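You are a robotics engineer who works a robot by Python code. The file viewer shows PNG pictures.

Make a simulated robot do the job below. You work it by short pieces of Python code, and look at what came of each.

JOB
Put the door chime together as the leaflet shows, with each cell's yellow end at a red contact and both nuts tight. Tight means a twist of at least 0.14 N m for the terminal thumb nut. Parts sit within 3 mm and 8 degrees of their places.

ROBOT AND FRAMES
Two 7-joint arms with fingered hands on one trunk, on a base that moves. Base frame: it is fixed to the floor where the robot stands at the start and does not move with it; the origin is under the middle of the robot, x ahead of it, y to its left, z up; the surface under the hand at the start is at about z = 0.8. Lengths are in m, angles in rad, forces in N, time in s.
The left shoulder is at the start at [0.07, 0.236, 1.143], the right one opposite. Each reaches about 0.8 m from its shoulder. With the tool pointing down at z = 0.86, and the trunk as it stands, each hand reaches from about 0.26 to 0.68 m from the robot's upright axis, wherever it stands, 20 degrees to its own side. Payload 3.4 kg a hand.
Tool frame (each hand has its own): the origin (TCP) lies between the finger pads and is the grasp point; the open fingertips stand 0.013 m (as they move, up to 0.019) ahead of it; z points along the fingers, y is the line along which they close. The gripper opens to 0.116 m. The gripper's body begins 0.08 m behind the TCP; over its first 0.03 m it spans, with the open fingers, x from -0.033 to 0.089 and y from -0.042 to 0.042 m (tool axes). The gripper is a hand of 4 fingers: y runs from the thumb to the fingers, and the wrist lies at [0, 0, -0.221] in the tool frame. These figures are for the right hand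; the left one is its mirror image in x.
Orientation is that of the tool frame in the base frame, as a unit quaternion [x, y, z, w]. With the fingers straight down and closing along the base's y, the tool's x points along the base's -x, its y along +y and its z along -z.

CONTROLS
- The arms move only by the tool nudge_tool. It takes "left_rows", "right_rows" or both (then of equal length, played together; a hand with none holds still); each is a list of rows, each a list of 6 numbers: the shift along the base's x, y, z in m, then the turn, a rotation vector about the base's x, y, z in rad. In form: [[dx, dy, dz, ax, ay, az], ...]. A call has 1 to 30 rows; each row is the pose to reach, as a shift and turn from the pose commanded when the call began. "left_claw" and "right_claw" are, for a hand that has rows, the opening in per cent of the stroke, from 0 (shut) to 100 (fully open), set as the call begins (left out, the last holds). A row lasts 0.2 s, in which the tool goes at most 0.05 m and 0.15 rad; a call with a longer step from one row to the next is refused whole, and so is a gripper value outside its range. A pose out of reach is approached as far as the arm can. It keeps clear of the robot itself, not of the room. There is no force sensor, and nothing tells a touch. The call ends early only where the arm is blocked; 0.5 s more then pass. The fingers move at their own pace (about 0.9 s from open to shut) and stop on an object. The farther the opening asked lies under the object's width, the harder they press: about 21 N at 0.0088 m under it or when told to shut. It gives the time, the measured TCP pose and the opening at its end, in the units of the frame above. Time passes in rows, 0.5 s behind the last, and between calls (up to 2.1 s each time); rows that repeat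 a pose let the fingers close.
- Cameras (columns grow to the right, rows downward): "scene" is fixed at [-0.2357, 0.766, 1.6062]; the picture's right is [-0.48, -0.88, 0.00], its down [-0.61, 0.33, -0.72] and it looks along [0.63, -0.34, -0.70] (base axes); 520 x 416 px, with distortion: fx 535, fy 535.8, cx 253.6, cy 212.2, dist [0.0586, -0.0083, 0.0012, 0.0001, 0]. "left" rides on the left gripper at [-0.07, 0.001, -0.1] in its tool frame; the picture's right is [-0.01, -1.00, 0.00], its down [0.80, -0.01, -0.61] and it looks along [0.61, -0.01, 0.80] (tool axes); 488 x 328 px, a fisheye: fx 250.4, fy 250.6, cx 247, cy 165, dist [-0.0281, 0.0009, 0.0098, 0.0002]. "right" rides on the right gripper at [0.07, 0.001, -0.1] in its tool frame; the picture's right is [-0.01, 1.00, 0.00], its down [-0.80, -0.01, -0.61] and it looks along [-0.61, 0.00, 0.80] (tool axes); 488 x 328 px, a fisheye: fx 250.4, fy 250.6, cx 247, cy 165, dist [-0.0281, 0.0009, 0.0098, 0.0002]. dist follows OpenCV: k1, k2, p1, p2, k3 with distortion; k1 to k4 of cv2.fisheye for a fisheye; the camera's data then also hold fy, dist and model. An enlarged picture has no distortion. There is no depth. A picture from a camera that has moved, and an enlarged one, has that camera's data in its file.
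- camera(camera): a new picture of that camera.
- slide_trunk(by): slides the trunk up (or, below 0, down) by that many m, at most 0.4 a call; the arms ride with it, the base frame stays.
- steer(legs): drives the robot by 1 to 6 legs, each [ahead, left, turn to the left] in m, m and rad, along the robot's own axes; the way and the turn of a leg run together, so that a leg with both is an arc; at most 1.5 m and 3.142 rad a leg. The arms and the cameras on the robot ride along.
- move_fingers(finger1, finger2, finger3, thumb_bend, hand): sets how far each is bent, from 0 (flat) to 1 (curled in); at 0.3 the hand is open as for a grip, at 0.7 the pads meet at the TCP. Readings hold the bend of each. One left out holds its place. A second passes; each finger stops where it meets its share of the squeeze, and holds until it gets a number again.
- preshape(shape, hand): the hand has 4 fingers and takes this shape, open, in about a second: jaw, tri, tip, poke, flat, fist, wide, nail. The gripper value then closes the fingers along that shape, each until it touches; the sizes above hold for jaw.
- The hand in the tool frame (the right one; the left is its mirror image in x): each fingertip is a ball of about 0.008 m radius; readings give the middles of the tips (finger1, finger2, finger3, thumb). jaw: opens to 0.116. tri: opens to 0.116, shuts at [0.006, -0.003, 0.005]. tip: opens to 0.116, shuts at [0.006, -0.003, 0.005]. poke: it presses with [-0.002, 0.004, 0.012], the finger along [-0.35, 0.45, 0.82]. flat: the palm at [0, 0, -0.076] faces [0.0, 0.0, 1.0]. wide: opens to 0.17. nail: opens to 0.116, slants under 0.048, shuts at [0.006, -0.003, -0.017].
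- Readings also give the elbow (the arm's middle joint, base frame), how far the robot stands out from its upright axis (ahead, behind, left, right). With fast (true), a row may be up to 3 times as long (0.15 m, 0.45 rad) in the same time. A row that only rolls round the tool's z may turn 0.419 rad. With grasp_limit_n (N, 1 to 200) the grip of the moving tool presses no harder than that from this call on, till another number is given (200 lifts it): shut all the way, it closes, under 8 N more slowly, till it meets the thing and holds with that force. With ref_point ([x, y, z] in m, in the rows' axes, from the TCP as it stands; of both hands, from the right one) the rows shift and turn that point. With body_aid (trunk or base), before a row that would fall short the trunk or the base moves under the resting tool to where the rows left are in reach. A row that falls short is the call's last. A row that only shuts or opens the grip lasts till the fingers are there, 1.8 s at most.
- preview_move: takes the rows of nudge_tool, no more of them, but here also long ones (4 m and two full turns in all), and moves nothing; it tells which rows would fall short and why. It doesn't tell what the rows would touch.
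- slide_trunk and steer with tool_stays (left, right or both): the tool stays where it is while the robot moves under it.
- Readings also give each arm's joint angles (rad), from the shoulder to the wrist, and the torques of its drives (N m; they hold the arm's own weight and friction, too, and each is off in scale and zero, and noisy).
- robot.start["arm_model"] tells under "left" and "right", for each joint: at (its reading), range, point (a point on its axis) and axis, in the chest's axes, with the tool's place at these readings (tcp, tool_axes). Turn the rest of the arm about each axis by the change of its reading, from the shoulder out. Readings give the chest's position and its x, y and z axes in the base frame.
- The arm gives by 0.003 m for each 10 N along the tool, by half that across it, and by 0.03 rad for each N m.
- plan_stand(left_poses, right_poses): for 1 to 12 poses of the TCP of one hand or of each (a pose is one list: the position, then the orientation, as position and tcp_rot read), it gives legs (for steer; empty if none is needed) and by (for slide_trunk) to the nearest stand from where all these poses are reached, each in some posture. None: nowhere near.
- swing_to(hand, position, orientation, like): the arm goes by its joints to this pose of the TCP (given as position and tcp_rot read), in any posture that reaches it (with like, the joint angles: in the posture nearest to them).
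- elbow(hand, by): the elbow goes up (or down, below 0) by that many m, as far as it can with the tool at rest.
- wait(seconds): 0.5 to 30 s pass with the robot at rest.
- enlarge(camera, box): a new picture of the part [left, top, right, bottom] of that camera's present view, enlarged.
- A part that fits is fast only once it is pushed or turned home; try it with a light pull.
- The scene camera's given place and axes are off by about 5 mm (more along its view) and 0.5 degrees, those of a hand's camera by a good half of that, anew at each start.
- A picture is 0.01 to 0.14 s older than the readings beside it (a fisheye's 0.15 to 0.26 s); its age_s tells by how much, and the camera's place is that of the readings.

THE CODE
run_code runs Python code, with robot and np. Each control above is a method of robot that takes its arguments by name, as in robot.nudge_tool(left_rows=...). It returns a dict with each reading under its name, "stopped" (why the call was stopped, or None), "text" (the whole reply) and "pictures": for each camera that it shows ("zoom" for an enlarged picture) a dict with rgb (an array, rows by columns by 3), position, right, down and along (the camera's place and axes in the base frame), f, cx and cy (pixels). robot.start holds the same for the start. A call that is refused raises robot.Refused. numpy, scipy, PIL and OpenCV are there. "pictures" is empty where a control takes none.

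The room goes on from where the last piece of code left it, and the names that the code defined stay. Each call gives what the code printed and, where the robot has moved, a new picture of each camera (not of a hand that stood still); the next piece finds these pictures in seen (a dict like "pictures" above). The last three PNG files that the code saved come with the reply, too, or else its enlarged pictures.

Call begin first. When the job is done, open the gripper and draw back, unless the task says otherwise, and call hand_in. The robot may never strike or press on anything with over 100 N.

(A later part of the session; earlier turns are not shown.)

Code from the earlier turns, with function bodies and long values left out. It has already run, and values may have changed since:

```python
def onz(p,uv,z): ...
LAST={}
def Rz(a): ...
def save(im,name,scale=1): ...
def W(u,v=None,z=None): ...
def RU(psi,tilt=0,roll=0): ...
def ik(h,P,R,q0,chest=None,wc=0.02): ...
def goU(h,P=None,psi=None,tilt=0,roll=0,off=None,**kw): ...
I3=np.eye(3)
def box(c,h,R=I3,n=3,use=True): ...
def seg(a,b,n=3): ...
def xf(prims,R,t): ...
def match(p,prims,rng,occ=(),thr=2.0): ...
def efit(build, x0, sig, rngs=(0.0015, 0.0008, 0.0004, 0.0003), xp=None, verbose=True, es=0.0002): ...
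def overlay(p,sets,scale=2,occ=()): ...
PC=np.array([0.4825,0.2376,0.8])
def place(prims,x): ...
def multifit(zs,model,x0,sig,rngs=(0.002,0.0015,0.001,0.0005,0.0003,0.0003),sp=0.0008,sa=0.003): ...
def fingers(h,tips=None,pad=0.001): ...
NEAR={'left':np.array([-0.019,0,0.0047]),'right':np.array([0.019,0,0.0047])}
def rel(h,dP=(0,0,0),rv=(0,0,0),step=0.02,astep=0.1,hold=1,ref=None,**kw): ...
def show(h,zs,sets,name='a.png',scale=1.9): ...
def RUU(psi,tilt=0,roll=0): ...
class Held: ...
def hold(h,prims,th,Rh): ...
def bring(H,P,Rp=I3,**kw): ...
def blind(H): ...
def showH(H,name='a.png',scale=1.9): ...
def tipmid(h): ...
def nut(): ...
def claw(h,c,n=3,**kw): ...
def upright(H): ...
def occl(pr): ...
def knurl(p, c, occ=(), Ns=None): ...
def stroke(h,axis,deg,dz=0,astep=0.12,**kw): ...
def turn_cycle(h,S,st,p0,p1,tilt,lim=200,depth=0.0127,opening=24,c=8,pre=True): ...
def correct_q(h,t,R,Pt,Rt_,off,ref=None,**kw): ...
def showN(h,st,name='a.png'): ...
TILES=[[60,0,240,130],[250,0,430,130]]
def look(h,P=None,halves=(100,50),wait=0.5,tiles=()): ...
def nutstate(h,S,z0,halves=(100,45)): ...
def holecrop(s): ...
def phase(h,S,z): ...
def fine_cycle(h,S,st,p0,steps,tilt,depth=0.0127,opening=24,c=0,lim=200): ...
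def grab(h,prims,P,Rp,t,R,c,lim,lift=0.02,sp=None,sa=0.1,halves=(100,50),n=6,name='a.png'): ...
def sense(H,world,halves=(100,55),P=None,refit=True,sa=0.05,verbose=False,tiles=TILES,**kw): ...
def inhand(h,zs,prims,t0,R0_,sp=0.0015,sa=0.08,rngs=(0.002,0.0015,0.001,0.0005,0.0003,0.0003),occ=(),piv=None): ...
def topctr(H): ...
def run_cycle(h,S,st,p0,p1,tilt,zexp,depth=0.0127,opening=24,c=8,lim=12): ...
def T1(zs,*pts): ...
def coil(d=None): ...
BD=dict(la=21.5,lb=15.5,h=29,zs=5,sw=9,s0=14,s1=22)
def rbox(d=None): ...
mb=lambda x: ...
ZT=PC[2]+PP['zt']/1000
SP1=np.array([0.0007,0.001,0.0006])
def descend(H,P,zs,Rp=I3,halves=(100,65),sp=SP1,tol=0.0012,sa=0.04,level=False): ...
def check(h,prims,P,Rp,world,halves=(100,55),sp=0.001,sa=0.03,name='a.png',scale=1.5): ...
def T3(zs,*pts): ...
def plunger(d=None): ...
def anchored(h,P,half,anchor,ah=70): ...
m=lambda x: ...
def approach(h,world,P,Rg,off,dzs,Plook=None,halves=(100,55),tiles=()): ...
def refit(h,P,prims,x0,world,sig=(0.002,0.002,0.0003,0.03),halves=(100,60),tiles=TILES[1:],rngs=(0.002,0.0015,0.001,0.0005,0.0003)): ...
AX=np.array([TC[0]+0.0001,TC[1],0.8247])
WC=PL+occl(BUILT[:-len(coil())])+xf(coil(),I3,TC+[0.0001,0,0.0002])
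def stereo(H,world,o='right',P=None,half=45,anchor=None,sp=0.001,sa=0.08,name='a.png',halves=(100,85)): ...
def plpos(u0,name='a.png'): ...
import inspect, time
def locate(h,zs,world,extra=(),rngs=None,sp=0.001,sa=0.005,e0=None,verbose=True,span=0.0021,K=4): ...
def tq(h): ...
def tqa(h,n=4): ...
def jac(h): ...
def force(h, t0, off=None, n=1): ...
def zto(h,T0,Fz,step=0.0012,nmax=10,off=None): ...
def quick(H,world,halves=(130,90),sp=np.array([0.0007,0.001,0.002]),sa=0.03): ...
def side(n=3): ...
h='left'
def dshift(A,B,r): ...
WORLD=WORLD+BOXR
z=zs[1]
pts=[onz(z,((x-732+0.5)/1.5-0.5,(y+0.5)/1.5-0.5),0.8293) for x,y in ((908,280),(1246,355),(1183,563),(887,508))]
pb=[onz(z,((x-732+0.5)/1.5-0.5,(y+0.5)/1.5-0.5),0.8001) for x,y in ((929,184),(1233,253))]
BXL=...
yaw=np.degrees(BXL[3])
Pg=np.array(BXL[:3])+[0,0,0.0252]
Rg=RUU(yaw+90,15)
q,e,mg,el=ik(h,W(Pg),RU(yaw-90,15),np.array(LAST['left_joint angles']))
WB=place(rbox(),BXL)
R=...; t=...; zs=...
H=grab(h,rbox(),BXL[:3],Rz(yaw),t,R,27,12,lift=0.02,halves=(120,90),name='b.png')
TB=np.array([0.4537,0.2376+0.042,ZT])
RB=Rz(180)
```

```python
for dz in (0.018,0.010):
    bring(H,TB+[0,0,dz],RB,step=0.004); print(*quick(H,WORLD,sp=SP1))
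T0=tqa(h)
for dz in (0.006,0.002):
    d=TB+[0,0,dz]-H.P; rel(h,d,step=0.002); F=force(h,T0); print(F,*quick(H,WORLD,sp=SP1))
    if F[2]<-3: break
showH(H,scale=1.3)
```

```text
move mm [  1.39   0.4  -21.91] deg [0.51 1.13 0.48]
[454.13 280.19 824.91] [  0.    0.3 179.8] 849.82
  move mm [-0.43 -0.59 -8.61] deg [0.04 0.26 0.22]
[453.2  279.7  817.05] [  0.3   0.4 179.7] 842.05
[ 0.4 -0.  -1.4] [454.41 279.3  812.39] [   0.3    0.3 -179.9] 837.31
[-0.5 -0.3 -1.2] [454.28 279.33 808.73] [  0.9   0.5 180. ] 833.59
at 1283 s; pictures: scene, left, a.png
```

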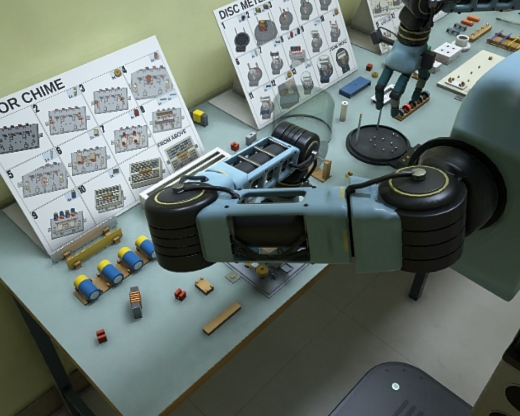

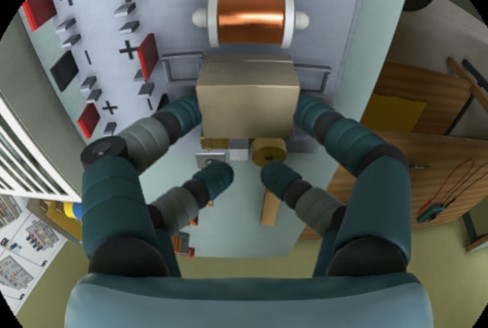

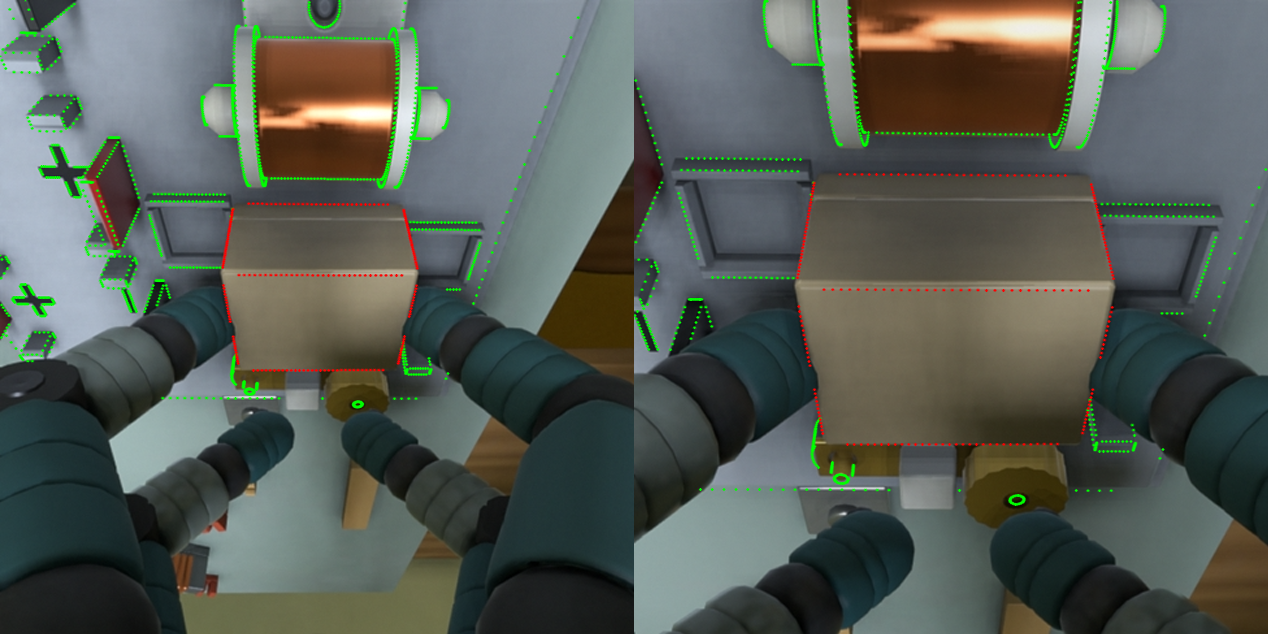

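```python
zto(h,T0,-6,step=0.0015,nmax=5); print(*quick(H,WORLD))
rel(h,[0,0,0.002],step=0.002); claw(h,50,4); rel(h,[0,0,0.022],step=0.008); claw(h,0,5,grasp_limit_n=20)
T0=tqa(h); rel(h,[0,0,-0.005],step=0.003); zto(h,T0,-20,step=0.002,nmax=10)
rel(h,[0,0,0.016],step=0.004); claw(h,50,4,grasp_limit_n=12)
BOXL=xf(rbox(),RB,TB+[0.0003,0,0.0002]); Pg=TB+[0.0003,0,0.025]
zs,t,R=approach(h,WORLD+BOXL,Pg,RUU(-90,15),NEAR[h],[0.005,0,None],halves=(130,))
claw(h,27,6); T0=tqa(h); H=hold(h,rbox(),R.T@(TB+[0.0003,0,0.0002]-t),R.T@RB); print(*quick(H,WORLD))
for i in range(3):
    rel(h,[0,0,0.001],step=0.001); print(force(h,T0,n=3),*quick(H,WORLD))
showH(H,scale=1.2)
```

```text
-1.5 [ 0.3 -0.4 -2.9] [452.8 297.5 842.1]
   -3.0 [-0.9 -2.2 -6. ] [453.1 297.4 842.1]
[453.72 279.7  806.46] [  -0.5   -0.2 -179.5] 830.78
   -2.0 [-0.3 -1.2 -3.8] [456.  297.2 858.3]
   -4.0 [-0.3 -1.2 -7.5] [456.3 297.3 858.1]
   -6.0 [ -0.6  -2.2 -12.6] [454.7 297.3 857.8]
   -8.0 [ -2.7  -3.8 -18.4] [454.8 297.4 857.5]
   -10.0 [ -3.2  -5.2 -24.4] [454.9 296.2 856.3]
  cam shift mm [ 1.   0.7 -0.1] deg [ 0.18 -0.16 -0.14] sd [0.05 0.1  0.09] score/pt 6.76 n 466
  move mm [  0.23  -0.79 -17.27] deg [-1.68 -0.59 -0.61]
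  move mm [ 0.46  1.16 -4.56] deg [ 0.22 -0.39  0.38]
AT [0.16 1.14 0.49] [0.2 0.1 0.1]
[453.77 279.97 806.74] [  -1.4   -0.2 -179.3] 831.55
[0.1 0.6 1.3] [453.72 280.01 806.86] [  -1.7   -0.3 -179.3] 831.77
[-0.1 -1.5  3.5] [453.75 279.98 806.77] [  -1.6   -0.3 -179.2] 832.31
[-0.7 -0.3  5.1] [453.68 279.99 806.9 ] [  -1.5   -0.3 -179.3] 833.21
at 1313 s; pictures: scene, a.png
```

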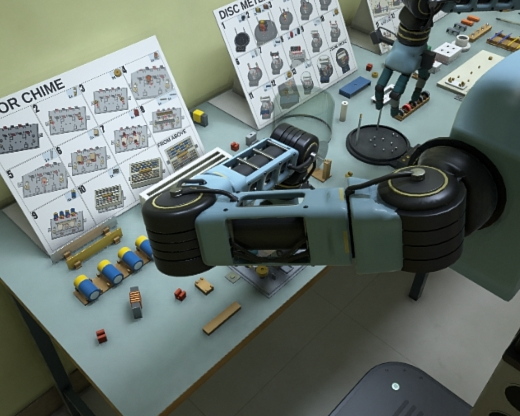

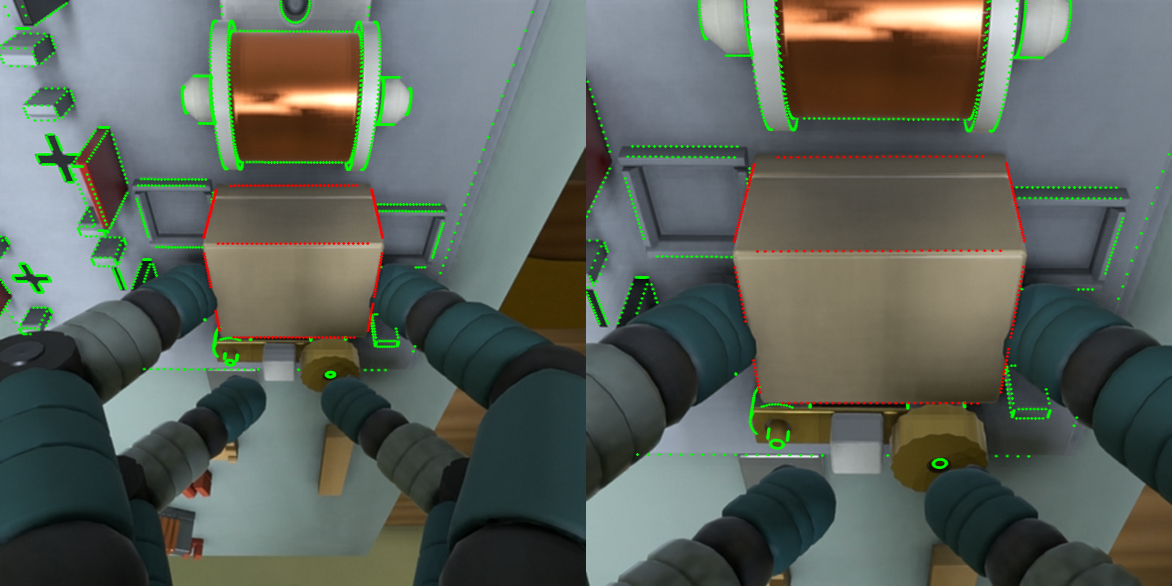

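```python
rel(h,[0,0,-0.0035],step=0.002); claw(h,50,4); rel(h,[0,0,0.05],step=0.012)
BOXL=xf(rbox(),RB,TB+[0.0,0.0002,0.0002]); BOXR=xf(rbox(),RB,np.array([0.4539,0.1956,ZT+0.0002]))
W0=WC+xf(plunger(),I3,AX+[-0.0004,0,-0.0003]); WORLD=W0+BOXL
TB=np.array([0.4539,0.2376-0.042,ZT+0.0002]); Pg=TB+[0,0,0.0245]
goU(h,Pg+[0,0.02,0.07],0,15,off=NEAR[h]); goU(h,Pg+[0,0,0.04],90,15,off=NEAR[h]); print(LAST['left_joint angles'])
zs,t,R=approach(h,WORLD+BOXR,Pg,RUU(90,15),NEAR[h],[0.015,0.004,0,None],halves=(130,))
claw(h,27,6); T0=tqa(h); H=hold(h,rbox(),R.T@(TB-t),R.T@RB); print(*quick(H,WORLD))
for i in range(3):
    rel(h,[0,0,0.001],step=0.001); F=force(h,T0,n=3); print(F,*quick(H,WORLD))
    if F[2]>2.8: break
showH(H,scale=1.2)
```

```text
[1.131, 0.71, -1.436, 2.124, -1.885, 1.351, 1.379]
  cam shift mm [-0.8  0.1  0.1] deg [ 0.12 -0.05  0.12] sd [0.07 0.12 0.1 ] score/pt 7.03 n 499
  move mm [  1.43   1.36 -25.75] deg [-0.17 -0.07  0.06]
  move mm [ -0.53  -0.01 -10.1 ] deg [ 0.03 -0.06  0.06]
  move mm [ 0.16 -0.3  -4.6 ] deg [ 0.09 -0.1   0.05]
AT [ 0.31 -0.42 -0.18] [-0.1  0.1 -0.1]
[453.8  195.73 806.69] [ -0.5  -0.1 179.1] 830.79
[-0.  -0.8  1.5] [453.75 195.75 806.72] [ -0.6  -0.2 179. ] 831.02
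[ 1.1 -0.1  3.6] [453.79 195.66 806.69] [ -0.3  -0.2 179. ] 831.57
at 1338 s; pictures: scene, left, a.png
```

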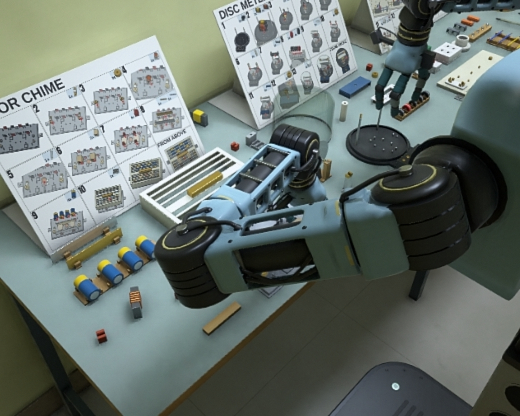

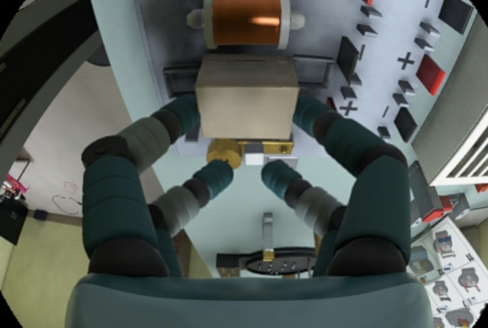

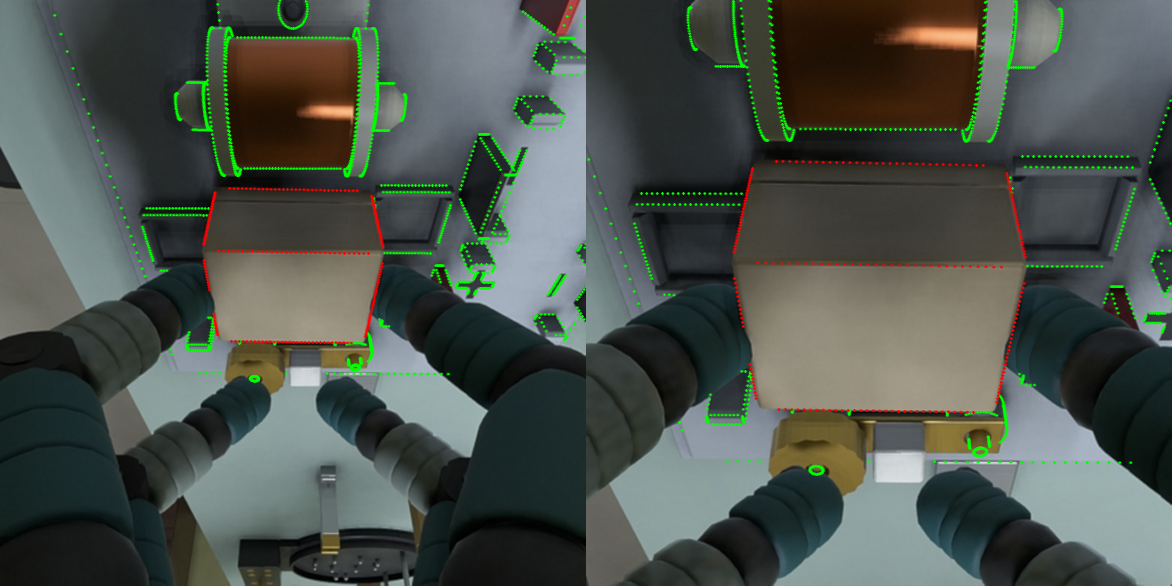

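```python
rel(h,[0,0,-0.0025],step=0.002); claw(h,50,4); rel(h,[0,0,0.05],step=0.012)
WORLD=WC+BOXL+BOXR; claw(h,2,4,grasp_limit_n=6)
Pp=AX+[-0.0345,0,0.0003]
goU(h,Pp+[0,0,0.06],0,-8,off=NEAR[h]); goU(h,Pp+[0,0,0.025],0,-8,off=NEAR[h],step=0.01)
zs,t,R=approach(h,WORLD+occl(xf(plunger(),I3,AX)),Pp,RUU(0,-8),NEAR[h],[0.008,0,None],halves=(100,),tiles=TILES)
def plq(u0):
    zs=look('left',AX+[-0.005,0,0],(120,85),tiles=TILES); zs,t,R=locate('left',zs,WORLD,verbose=False,sa=0.007,K=2); zs=zs[2:]; F=xf(fingers('left',pad=0),R,t)
    x,sd=efit(lambda x:[(z,xf(plunger(),I3,x),F+occl(WORLD)) for z in zs],[u0,AX[1],AX[2]-0.0003],[0.002,0.0003,0.0002],rngs=(0.0015,0.001,0.0005,0.0003),verbose=False)
    print('plunger',((x-AX)*1000).round(2),'pinch',((t+R@NEAR['left']-AX)*1000).round(2)); show('left',zs,[(WORLD,(0,255,0)),(xf(plunger(),I3,x),(255,0,0))],scale=1.3); return x,t+R@NEAR['left']
x,pp=plq(AX[0]-0.0004); x00=x[0]; T0=tqa(h)
rel(h,AX+[-0.0287,0,0.0003]-pp,step=0.002); print(force(h,T0,n=3)); x,pp=plq(x[0])
for i in range(4):
    rel(h,[0.0008,0,0],step=0.001); F=force(h,T0,n=3); print(F); x,pp=plq(x[0])
    if F[0]>2.8 or x[0]-x00>0.0008: break
```

```text
go err mm [-2.7 -1.2  0.9] deg [-0.5 -0.1  0.2]
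  cam shift mm [-0.2  0.3 -0.5] deg [-0.33  0.08  0.29] sd [0.04 0.06 0.11] score/pt 6.92 n 849
  move mm [ -1.13  -1.08 -17.54] deg [ 0.24  0.07 -0.47]
  move mm [ 0.92  0.76 -5.95] deg [-0.42 -0.27  0.09]
AT [0.   0.14 0.43] [ 0.2 -0.  -0.1]
plunger [-0.27  0.27 -0.33] pinch [-34.34   0.45   0.29]
[-0.1 -0.   0. ]
plunger [-0.45  0.22 -0.38] pinch [-28.51  -0.03   0.24]
[-0.  -0.   0.3]
plunger [-0.45  0.22 -0.38] pinch [-28.5   -0.03   0.25]
[ 0.  -0.1  0.3]
plunger [-0.38 -0.11 -0.31] pinch [-27.36  -0.22   0.5 ]
[ 0.3 -0.2  0.2]
plunger [ 0.13 -0.29 -0.23] pinch [-26.48  -0.7    0.31]
[ 0.2 -0.1 -0.2]
plunger [-0.16 -0.01 -0.34] pinch [-24.87  -0.49   0.99]
at 1369 s; pictures: scene, left, a.png
```

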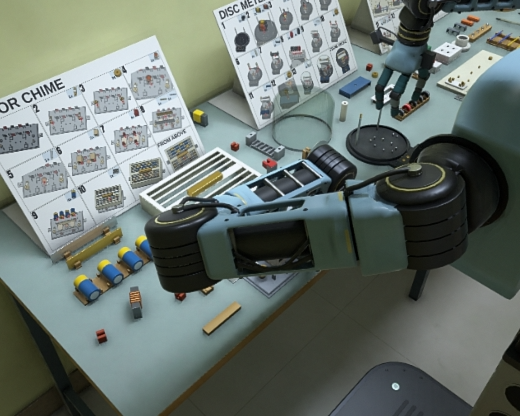

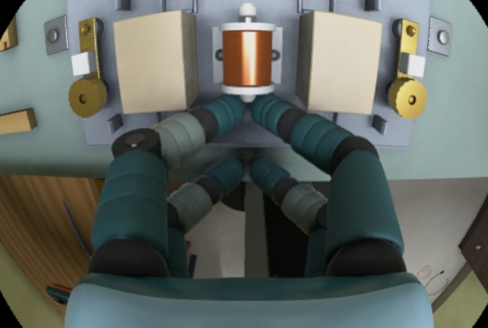

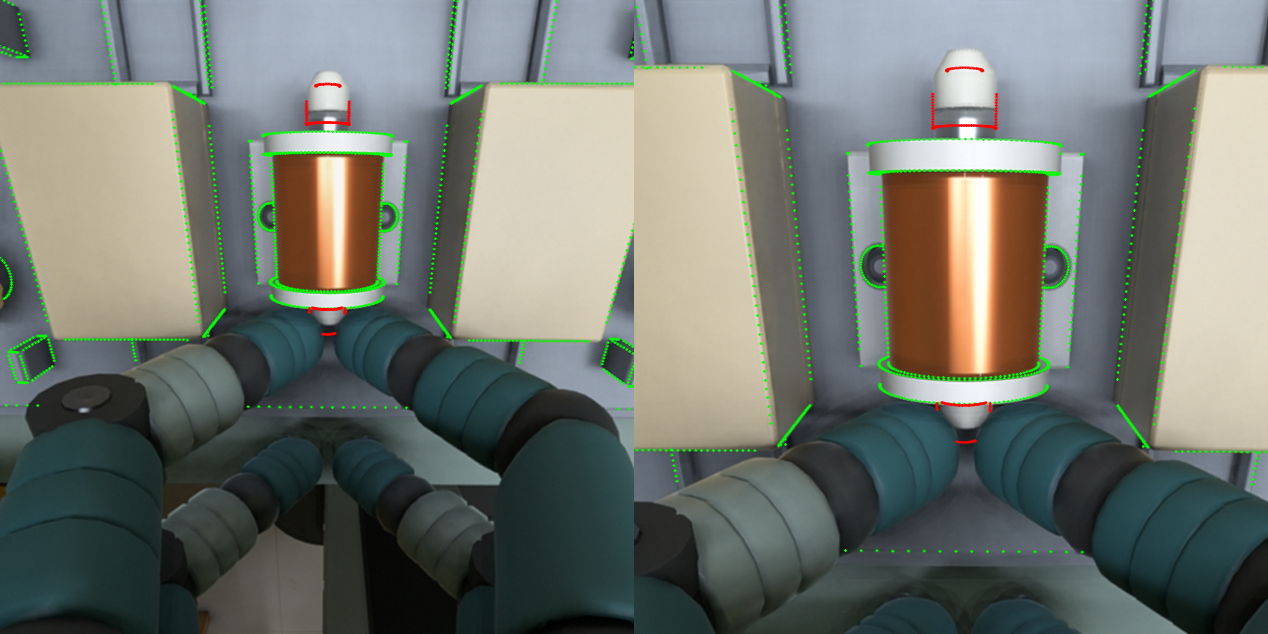

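```python
rel(h,[-0.009,0,0],step=0.003); rel(h,[0,0,0.03],step=0.01)
def plq(cands=(-0.003,-0.0015,0,0.0015,0.003),P=None,h='left',tiles=TILES,halves=(120,85)):
    zs=look(h,AX if P is None else P,halves,tiles=tiles); zs,t,R=locate(h,zs,WORLD,verbose=False,sa=0.007,K=2); zs=zs[len(tiles):]; F=xf(fingers(h,pad=0),R,t); best=None
    f=lambda x:[(z,xf(plunger(),I3,x),F+occl(WORLD)) for z in zs]
    for du in cands:
        x,sd=efit(f,[AX[0]+du,AX[1],AX[2]-0.0003],[0.002,0.0003,0.0002],rngs=(0.001,0.0005,0.0003),verbose=False)
        sc=sum((m[3]).sum() for m in [match(p,pr,0.0002,oc) for p,pr,oc in f(x)])
        if best is None or sc>best[0]: best=(sc,x)
    x=best[1]; print('plunger',((x-AX)*1000).round(2),'pinch',((t+R@NEAR[h]-AX)*1000).round(2)); show(h,zs,[(WORLD,(0,255,0)),(xf(plunger(),I3,x),(255,0,0))],scale=1.3); return x,t,R
x,t,R=plq()
def sdist(Ps,q):
    d=(Ps-q['c'])@q['R']
    if q['t']=='b':
        e=np.abs(d)-q['h']; return np.linalg.norm(np.maximum(e,0),axis=1)+np.minimum(e.max(1),0)
    if q['t']=='c':
        e=np.c_[np.linalg.norm(d[:,:2],axis=1)-q['r'],np.abs(d[:,2])-q['hh']]; return np.linalg.norm(np.maximum(e,0),axis=1)+np.minimum(e.max(1),0)
    return np.full(len(Ps),1.0)
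def tipsfor(h,on,of=None):
    # tips for openings (m) of the near and the far pair
    of=on if of is None else of; xn=NEAR[h][0]; zz=lambda o:0.0047
    return np.array([[xn,on/2+0.008,zz(on)],[-xn,of/2+0.008,zz(of)],[-xn,-of/2-0.008,zz(of)],[xn,-on/2-0.008,zz(on)]])
def balls(h,tips):
    out=[]
    for i,t in enumerate(tips):
        s=1 if i<2 else -1; b=np.array([t[0],s*0.030,-0.085]); d=t-b; D=np.linalg.norm(d); hh=np.sqrt(max(0.05**2-D*D/4,0)); n=np.array([0,d[2],-d[1]])/D*s; k=(b+t)/2+n*hh
        Ps=np.array([t+(k-t)*f for f in np.linspace(0,1,15)]+[k+(b-k)*f for f in np.linspace(0,1,8)]); r=np.r_[np.linspace(0.008,0.0105,15),np.full(8,0.011)]; out.append((Ps,r))
    return out
def clear(h,P,Rg,world,on,of=None):
    t=np.array(P)-Rg@NEAR[h]; res=[]
    for Ps,r in balls(h,tipsfor(h,on,of)):
        Pw=Ps@Rg.T+t; ds=[(sdist(Pw,q)-r).min() for q in world]; i=int(np.argmin(ds)); res.append((round(ds[i]*1000,1),((world[i]['c']-PC)*1000).round(0).tolist()))
    return res
for tl in (-8,0,4,8):
    print(tl,clear('left',AX+[0.0265,0,0.0003],RUU(180,tl),WORLD,0.003))
print(clear('left',AX+[-0.025,0,0.001],RUU(0,-8),WORLD,0.003))
```

```text
plunger [ 0.64  0.21 -0.34] pinch [-32.99  -0.85  31.  ]
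-8 [(np.float64(0.9), [-29.0, -42.0, 21.0]), (np.float64(-3.0), [29.0, -5.0, 12.0]), (np.float64(-3.0), [29.0, 5.0, 12.0]), (np.float64(1.2), [-29.0, 42.0, 21.0])]
0 [(np.float64(-0.2), [-29.0, -42.0, 21.0]), (np.float64(1.1), [29.0, -5.0, 12.0]), (np.float64(1.1), [29.0, 5.0, 12.0]), (np.float64(0.0), [-29.0, 42.0, 21.0])]
4 [(np.float64(-0.7), [-29.0, -42.0, 21.0]), (np.float64(3.5), [29.0, -5.0, 12.0]), (np.float64(3.5), [29.0, 5.0, 12.0]), (np.float64(-0.5), [-29.0, 42.0, 21.0])]
8 [(np.float64(-1.2), [-29.0, -42.0, 21.0]), (np.float64(5.9), [29.0, -5.0, 12.0]), (np.float64(5.9), [29.0, 5.0, 12.0]), (np.float64(-0.9), [-29.0, 42.0, 21.0])]
[(np.float64(0.4), [-29.0, 42.0, 21.0]), (np.float64(10.6), [0.0, 0.0, 3.0]), (np.float64(10.6), [0.0, 0.0, 3.0]), (np.float64(0.4), [-29.0, -42.0, 21.0])]
at 1371 s; pictures: scene, left, a.png
```

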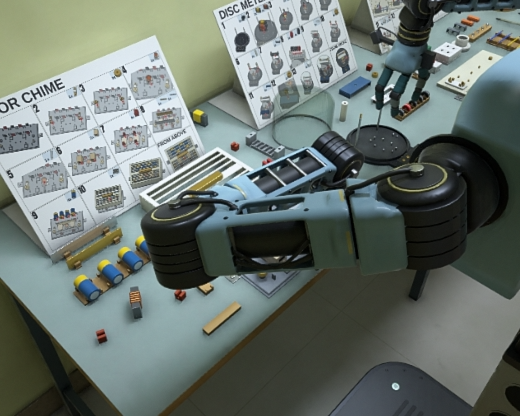

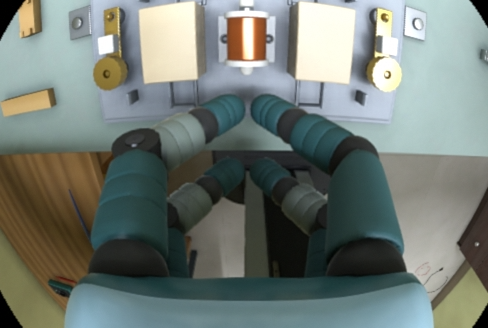

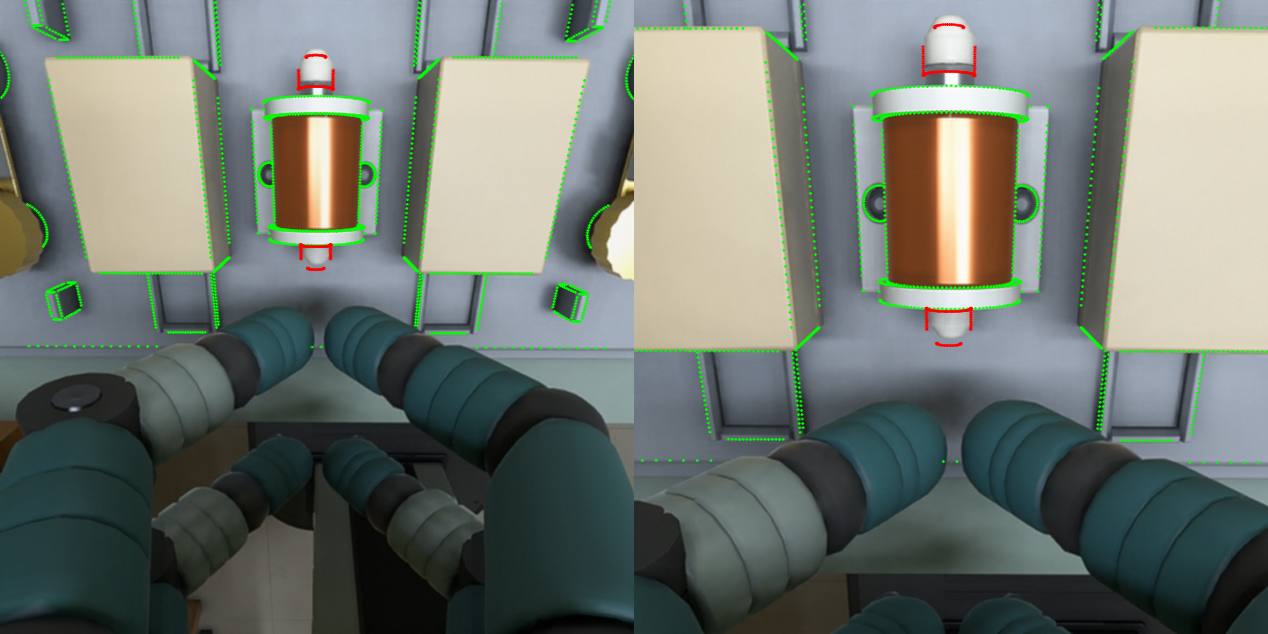

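```python
def plq(u0,P=None,h='left',tiles=TILES,halves=(120,85)):
    zs=look(h,AX if P is None else P,halves,tiles=tiles); zs,t,R=locate(h,zs,WORLD,verbose=False,sa=0.007,K=2); zs=zs[len(tiles):]; F=xf(fingers(h,pad=0),R,t)
    f=lambda x:[(z,xf(plunger(),I3,x),F+occl(WORLD)) for z in zs]
    x,sd=efit(f,[AX[0]+u0,AX[1],AX[2]-0.0003],[0.002,0.0003,0.0002],rngs=(0.001,0.0007,0.0005,0.0003),verbose=False)
    print('plunger',((x-AX)*1000).round(2),'pinch',((t+R@NEAR[h]-AX)*1000).round(2)); show(h,zs,[(WORLD,(0,255,0)),(xf(plunger(),I3,x),(255,0,0))],scale=1.3); return x,t,R
x,t,R=plq(0.0021)
claw(h,0,3,grasp_limit_n=6); rel(h,[0,0,0.03],step=0.012)
Pp=AX+[0.036,0,0.002]
goU(h,Pp+[0,0,0.06],90,0,off=NEAR[h]); goU(h,Pp+[0,0,0.045],180,4,off=NEAR[h]); print(LAST['left_joint angles'])
print(clear('left',Pp,RUU(180,4),WORLD,0.0),clear('left',Pp-[0.008,0,0],RUU(180,4),WORLD,0.0))
zs,t,R=approach(h,WORLD+occl(xf(plunger(),I3,x)),Pp,RUU(180,4),NEAR[h],[0.02,0.008,None],Plook=AX,halves=(120,),tiles=())
x,t,R=plq(0.0021,tiles=())
```

```text
plunger [ 1.76  0.05 -0.3 ] pinch [-33.02  -0.9   30.97]
[1.058, 0.654, -1.306, 1.976, -2.03, 1.648, 2.813]
[(np.float64(3.6), [20.0, -20.0, 17.0]), (np.float64(9.9), [29.0, -5.0, 12.0]), (np.float64(9.9), [29.0, 5.0, 12.0]), (np.float64(3.6), [20.0, 20.0, 17.0])] [(np.float64(1.8), [-29.0, -42.0, 21.0]), (np.float64(5.3), [29.0, -5.0, 12.0]), (np.float64(5.3), [29.0, 5.0, 12.0]), (np.float64(2.0), [-29.0, 42.0, 21.0])]
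  cam shift mm [ 0.9 -0.3 -1.3] deg [0.07 0.07 0.18] sd [0.07 0.09 0.08] score/pt 6.99 n 687
  move mm [  0.43   0.74 -25.38] deg [-0.04 -0.22 -0.06]
  move mm [ -0.17   0.78 -12.24] deg [ 0.09  0.11 -0.05]
AT [-0.56  1.28  7.79] [-0.1 -0.1  0. ]
plunger [ 1.84  0.17 -0.35] pinch [35.44  1.25  9.82]
at 1385 s; pictures: scene, left, a.png
```

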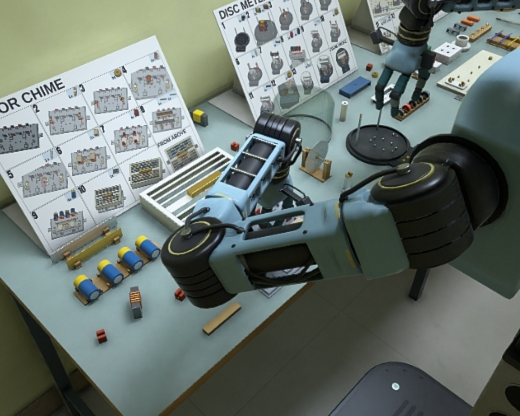

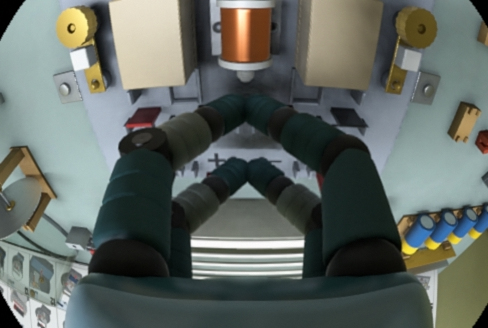

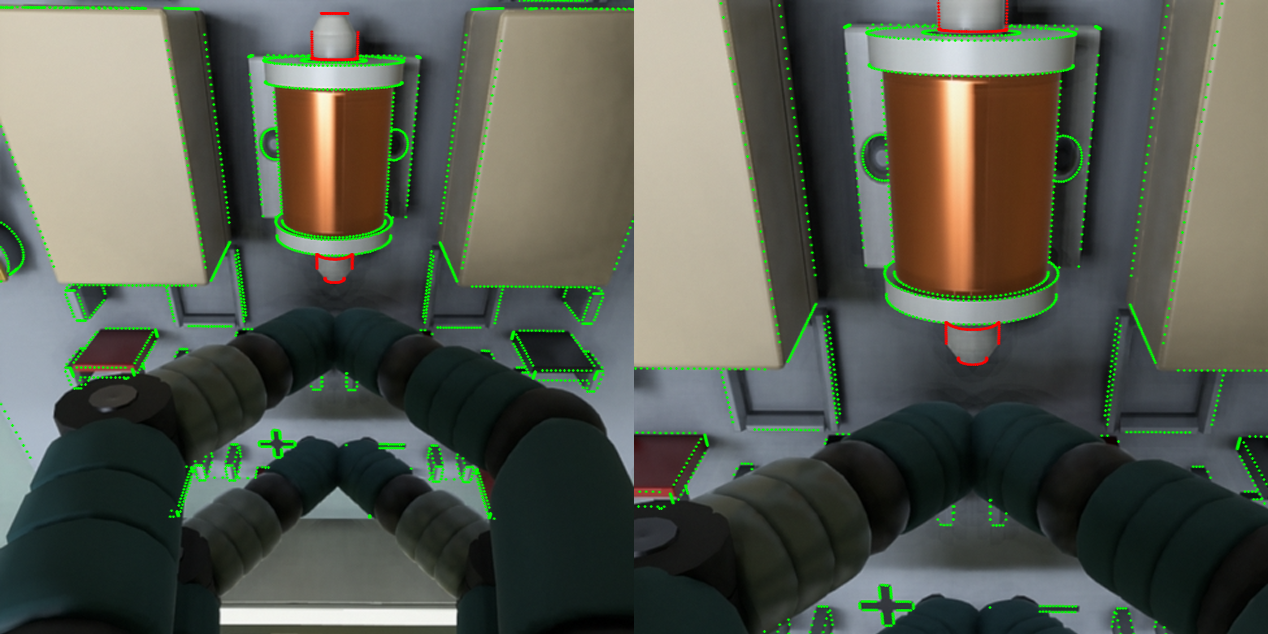

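```python
pp=t+R@NEAR[h]; rel(h,AX+[0.0345,0,0.0015]-pp,step=0.003); x,t,R=plq(0.0018,tiles=(),halves=(120,105))
pp=t+R@NEAR[h]; rel(h,AX+[0.0313,0,0.0012]-pp,step=0.002); x,t,R=plq(x[0]-AX[0],tiles=(),halves=(120,105))
for i in range(5):
    if x[0]-AX[0]<0.0005: break
    p0=t+R@NEAR[h]; rel(h,[-0.0008,0,0],step=0.001); u0=x[0]-AX[0]
    x,t,R=plq(u0-0.0004,tiles=(),halves=(120,105))
    if (t+R@NEAR[h]-AX)[0]<0.0285: break
```

```text
plunger [ 1.91  0.16 -0.3 ] pinch [34.84 -0.54  2.2 ]
plunger [ 1.91 -0.09 -0.32] pinch [32.21 -0.33  0.56]
plunger [ 1.59 -0.06 -0.3 ] pinch [30.96 -0.08  0.25]
plunger [ 0.97 -0.06 -0.31] pinch [30.98 -0.11  0.23]
plunger [ 0.45  0.08 -0.3 ] pinch [29.56 -0.42 -0.58]
at 1391 s; pictures: scene, left, a.png
```

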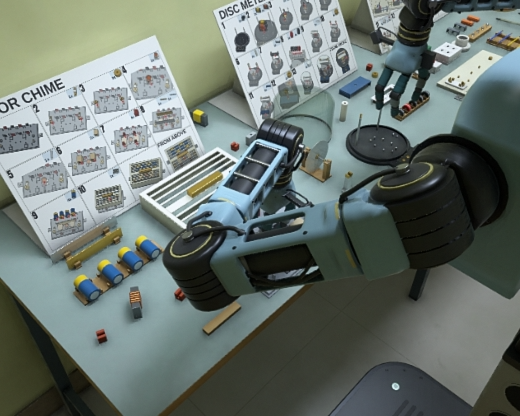

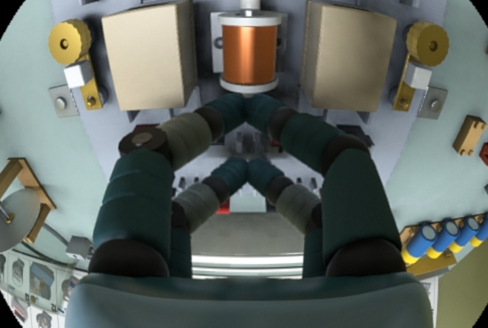

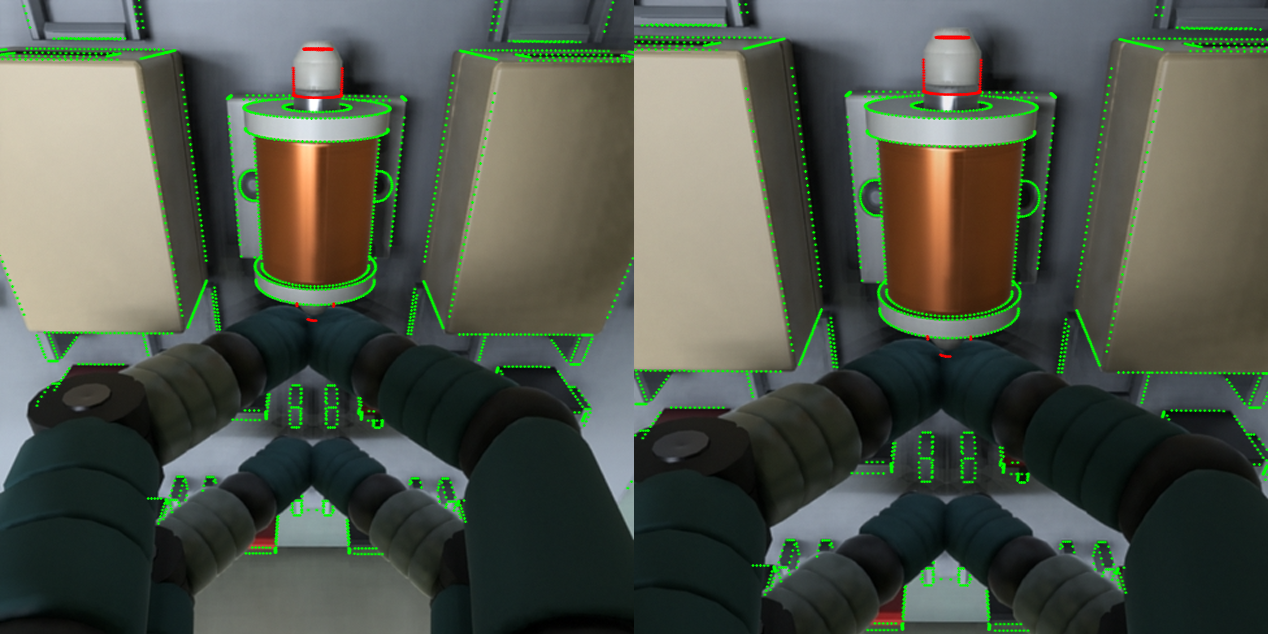

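```python
rel(h,[0.004,0,0.001],step=0.002); rel(h,[0,0,0.03],step=0.01); rel(h,[-0.015,0,0],step=0.01)
x,t,R=plq(-0.0007,tiles=(),halves=(120,60))
```

```text
plunger [-0.64  0.12 -0.32] pinch [17.31 -0.7  31.2 ]
at 1394 s; pictures: scene, left, a.png
```

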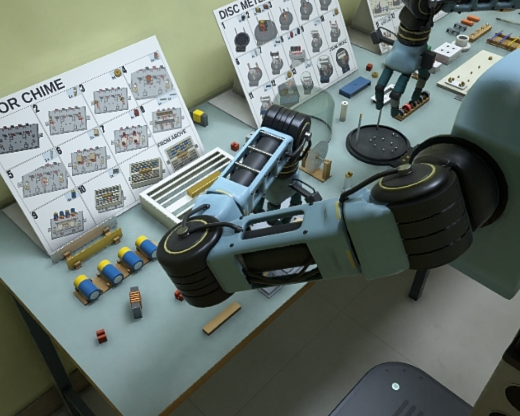

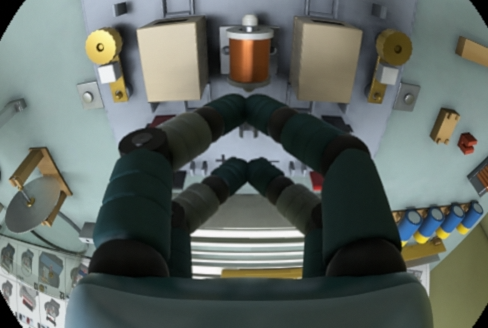

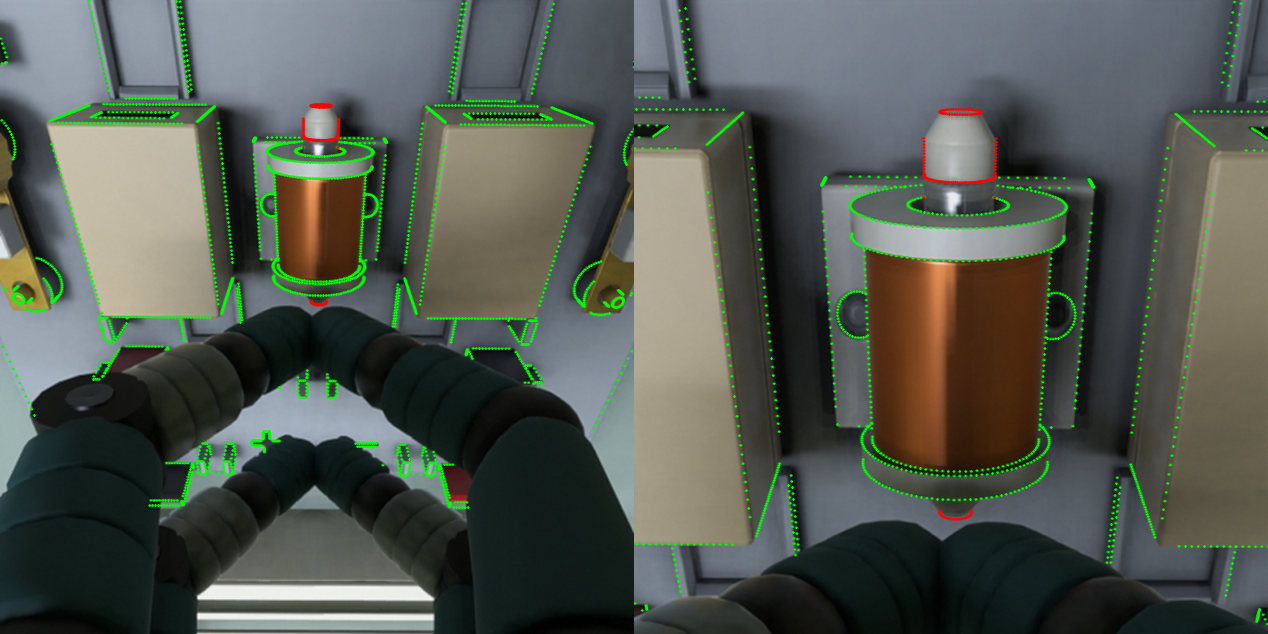

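```python
PLG=xf(plunger(),I3,x); WORLD=WC+BOXL+BOXR+PLG
rel(h,[0,0,0.05],step=0.02); claw(h,45,1,grasp_limit_n=10)
goU(h,[0.46,0.36,0.93],120,0); M1=np.array([0.51,0.465,0.81]); MV=[]
for psi,tl,d in ((90,20,0.0),(0,20,0.0),(-90,20,0.0)):
    c=np.array([np.cos(np.radians(psi)),np.sin(np.radians(psi)),0])
    goU(h,M1+c*0.02+[0,0,0.075],psi,tl,off=NEAR[h]); MV+=look(h,M1,(30,))
save(np.hstack([z['rgb'] for z in MV]),'a.png',1.35)
```

```text
at 1409 s; pictures: scene, left, a.png
```

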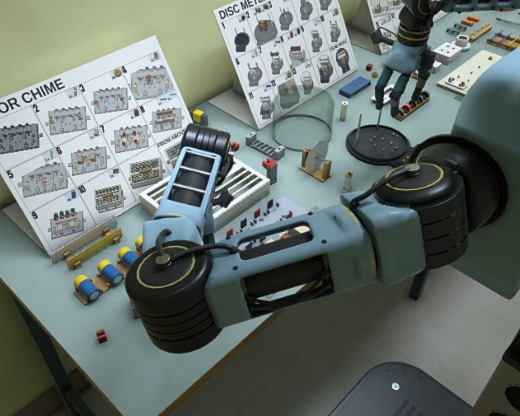

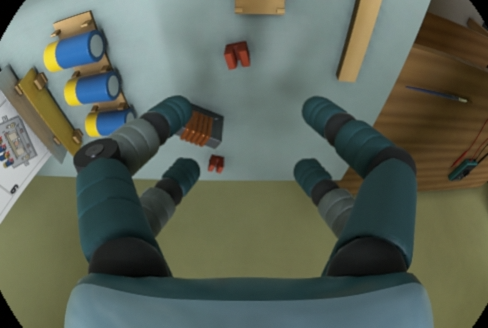

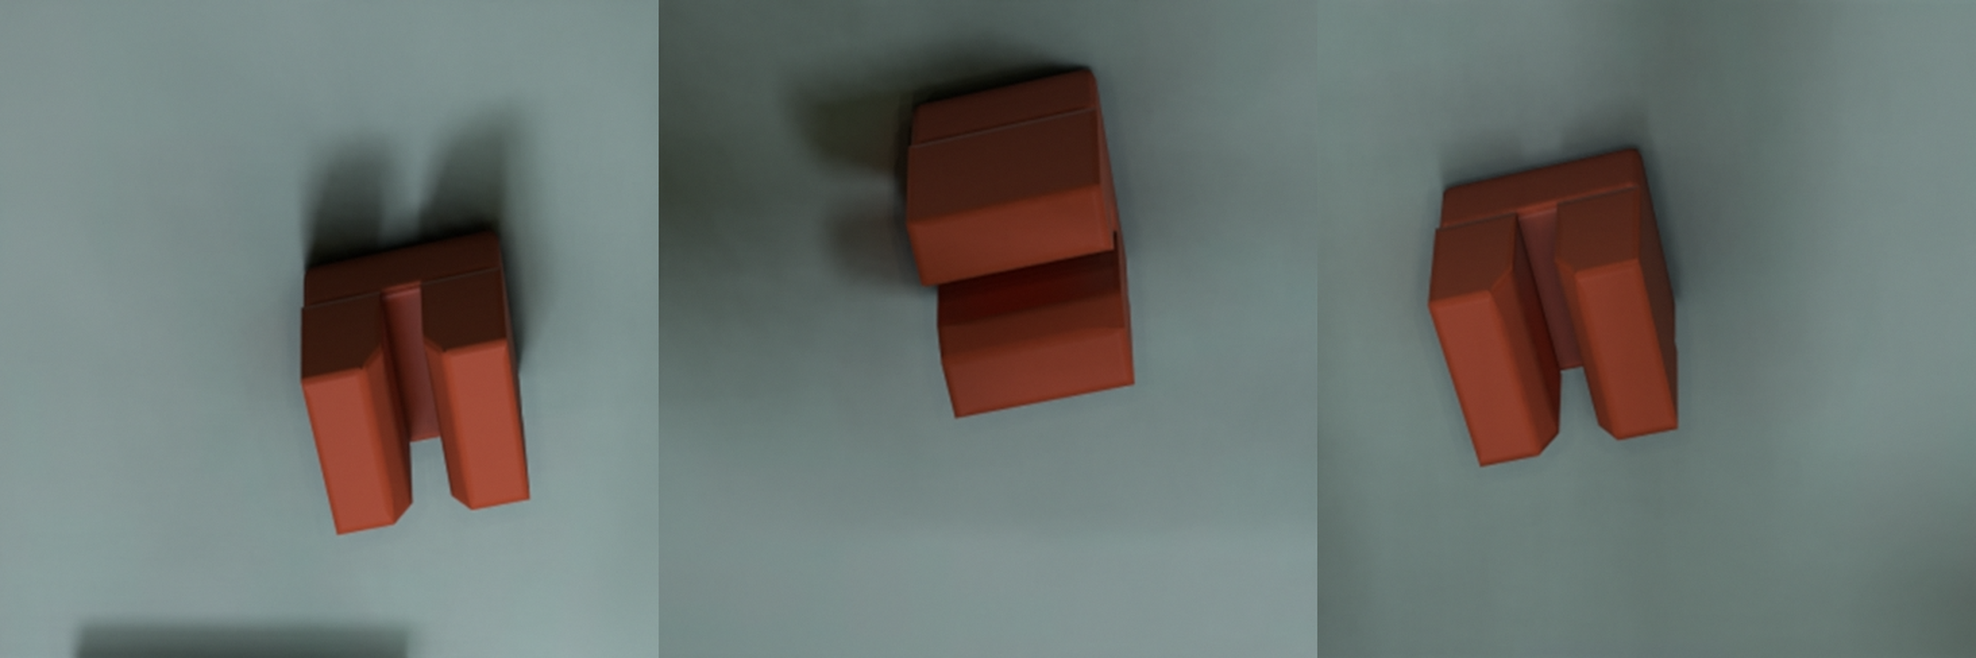

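```python
c1=T3(MV,(303,380),(956,417),(1677,428)); c2=T3(MV,(506,343),(908,221),(1481,465)); c3=T3(MV,(529,498),(1098,186),(1430,303)); c4=T3(MV,(338,533),(1133,383),(1640,261))
cc=(c1+c2+c3+c4)/4; du=(c2-c1+c3-c4)/2; dv=(c1-c4+c2-c3)/2; print(cc,np.linalg.norm(du),np.linalg.norm(dv),np.degrees(np.arctan2(du[1],du[0])))
def mount(d=None):
    d={k:v/1000 for k,v in (d or MD).items()}
    L=[dict(box([0,0,d['z1']/2],[d['ba'],d['bb'],d['z1']/2]),use=False)]
    for s in(-1,1):
        L+=[dict(box([s*(d['a']+d['g2'])/2,0,(d['h']+d['z1'])/2],[(d['a']-d['g2'])/2-0.0001,d['b']-0.0001,(d['h']-d['z1'])/2-0.0001]),use=False)]
        L+=[dict(box([s*(d['a']+d['g'])/2,0,(d['z2']+d['z1'])/2],[(d['a']-d['g'])/2-0.0001,d['b']-0.0001,(d['z2']-d['z1'])/2-0.0001]),use=False)]
        L+=[seg([s*d['a'],-d['b'],d['h']],[s*d['a'],d['b'],d['h']],6),seg([s*d['g2'],-d['b'],d['h']],[s*d['g2'],d['b'],d['h']],5),seg([s*d['g'],-d['b'],d['z2']],[s*d['g'],d['b'],d['z2']],4)]
        L+=[seg([s*d['ba'],-d['bb'],0],[s*d['ba'],d['bb'],0],6),seg([-d['ba'],s*d['bb'],0],[d['ba'],s*d['bb'],0],6)]
        L+=[seg([-d['g'],s*d['bb'],d['z1']],[d['g'],s*d['bb'],d['z1']],2)]
        for r in(-1,1):
            L+=[seg([s*d['g2'],r*d['b'],d['h']],[s*d['a'],r*d['b'],d['h']],3),seg([s*d['a'],r*d['b'],d['z1']],[s*d['a'],r*d['b'],d['h']],4),seg([s*d['g'],r*d['b'],d['z1']],[s*d['g'],r*d['b'],d['z2']],3),
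                seg([s*d['ba'],r*d['bb'],0],[s*d['ba'],r*d['bb'],d['z1']],2),seg([s*d['g'],r*d['b'],d['z2']],[s*d['g2'],r*d['b'],d['h']],2)]
    return L
MD=dict(a=np.linalg.norm(du)*500,b=np.linalg.norm(dv)*500,h=(cc[2]-0.8001)*1000,z1=6.5,z2=(cc[2]-0.8001)*1000-2.5,g=1.6,g2=3.2); MD['ba']=MD['a']; MD['bb']=MD['b']
keys=list(MD)
x0=np.r_[cc[0],cc[1],np.arctan2(du[1],du[0]),[MD[k]/1000 for k in keys]]
model=lambda x:place(mount(dict(zip(keys,x[3:]*1000))),[x[0],x[1],0.8001,x[2]])
x,sd,zz=multifit(MV,model,x0,np.r_[0.001,0.001,0.03,np.ones(len(keys))*0.0007],rngs=(0.001,0.0007,0.0005,0.0003,0.0002,0.0002))
print(x[:2],np.degrees(x[2]),dict(zip(keys,(x[3:]*1000).round(2))),(sd[3:]*1000).round(2))
save(np.hstack([overlay(z,[(model(x),(0,255,0))],1.35) for z in zz]),'a.png')
```

```text
[507.1 467.8 815.7] [[-0.3, 4.7], [-2.6, -5.8], [4.1, 1.4]]
[522.6 471.1 815.7] [[1.0, 3.3], [-1.8, -4.3], [4.1, 0.8]]
[525.5 457.6 815.6] [[-0.1, 3.7], [-0.8, -7.0], [5.3, 2.5]]
[510.  454.3 815.6] [[-0.3, 3.7], [-1.5, -5.5], [4.0, 1.8]]
[0.5163 0.4627 0.8157] 0.015809913763215562 0.013805655036956068 12.149863524333476
efit n 256 med mm 0.019
[0.5163 0.4626] 12.372222106739528 {'a': np.float64(7.98), 'b': np.float64(6.98), 'h': np.float64(15.43), 'z1': np.float64(6.66), 'z2': np.float64(13.13), 'g': np.float64(1.63), 'g2': np.float64(3.03), 'ba': np.float64(7.95), 'bb': np.float64(6.93)} [0.04 0.04 0.15 0.2  0.2  0.04 0.06 0.07 0.08]
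at 1409 s; pictures: a.png
```

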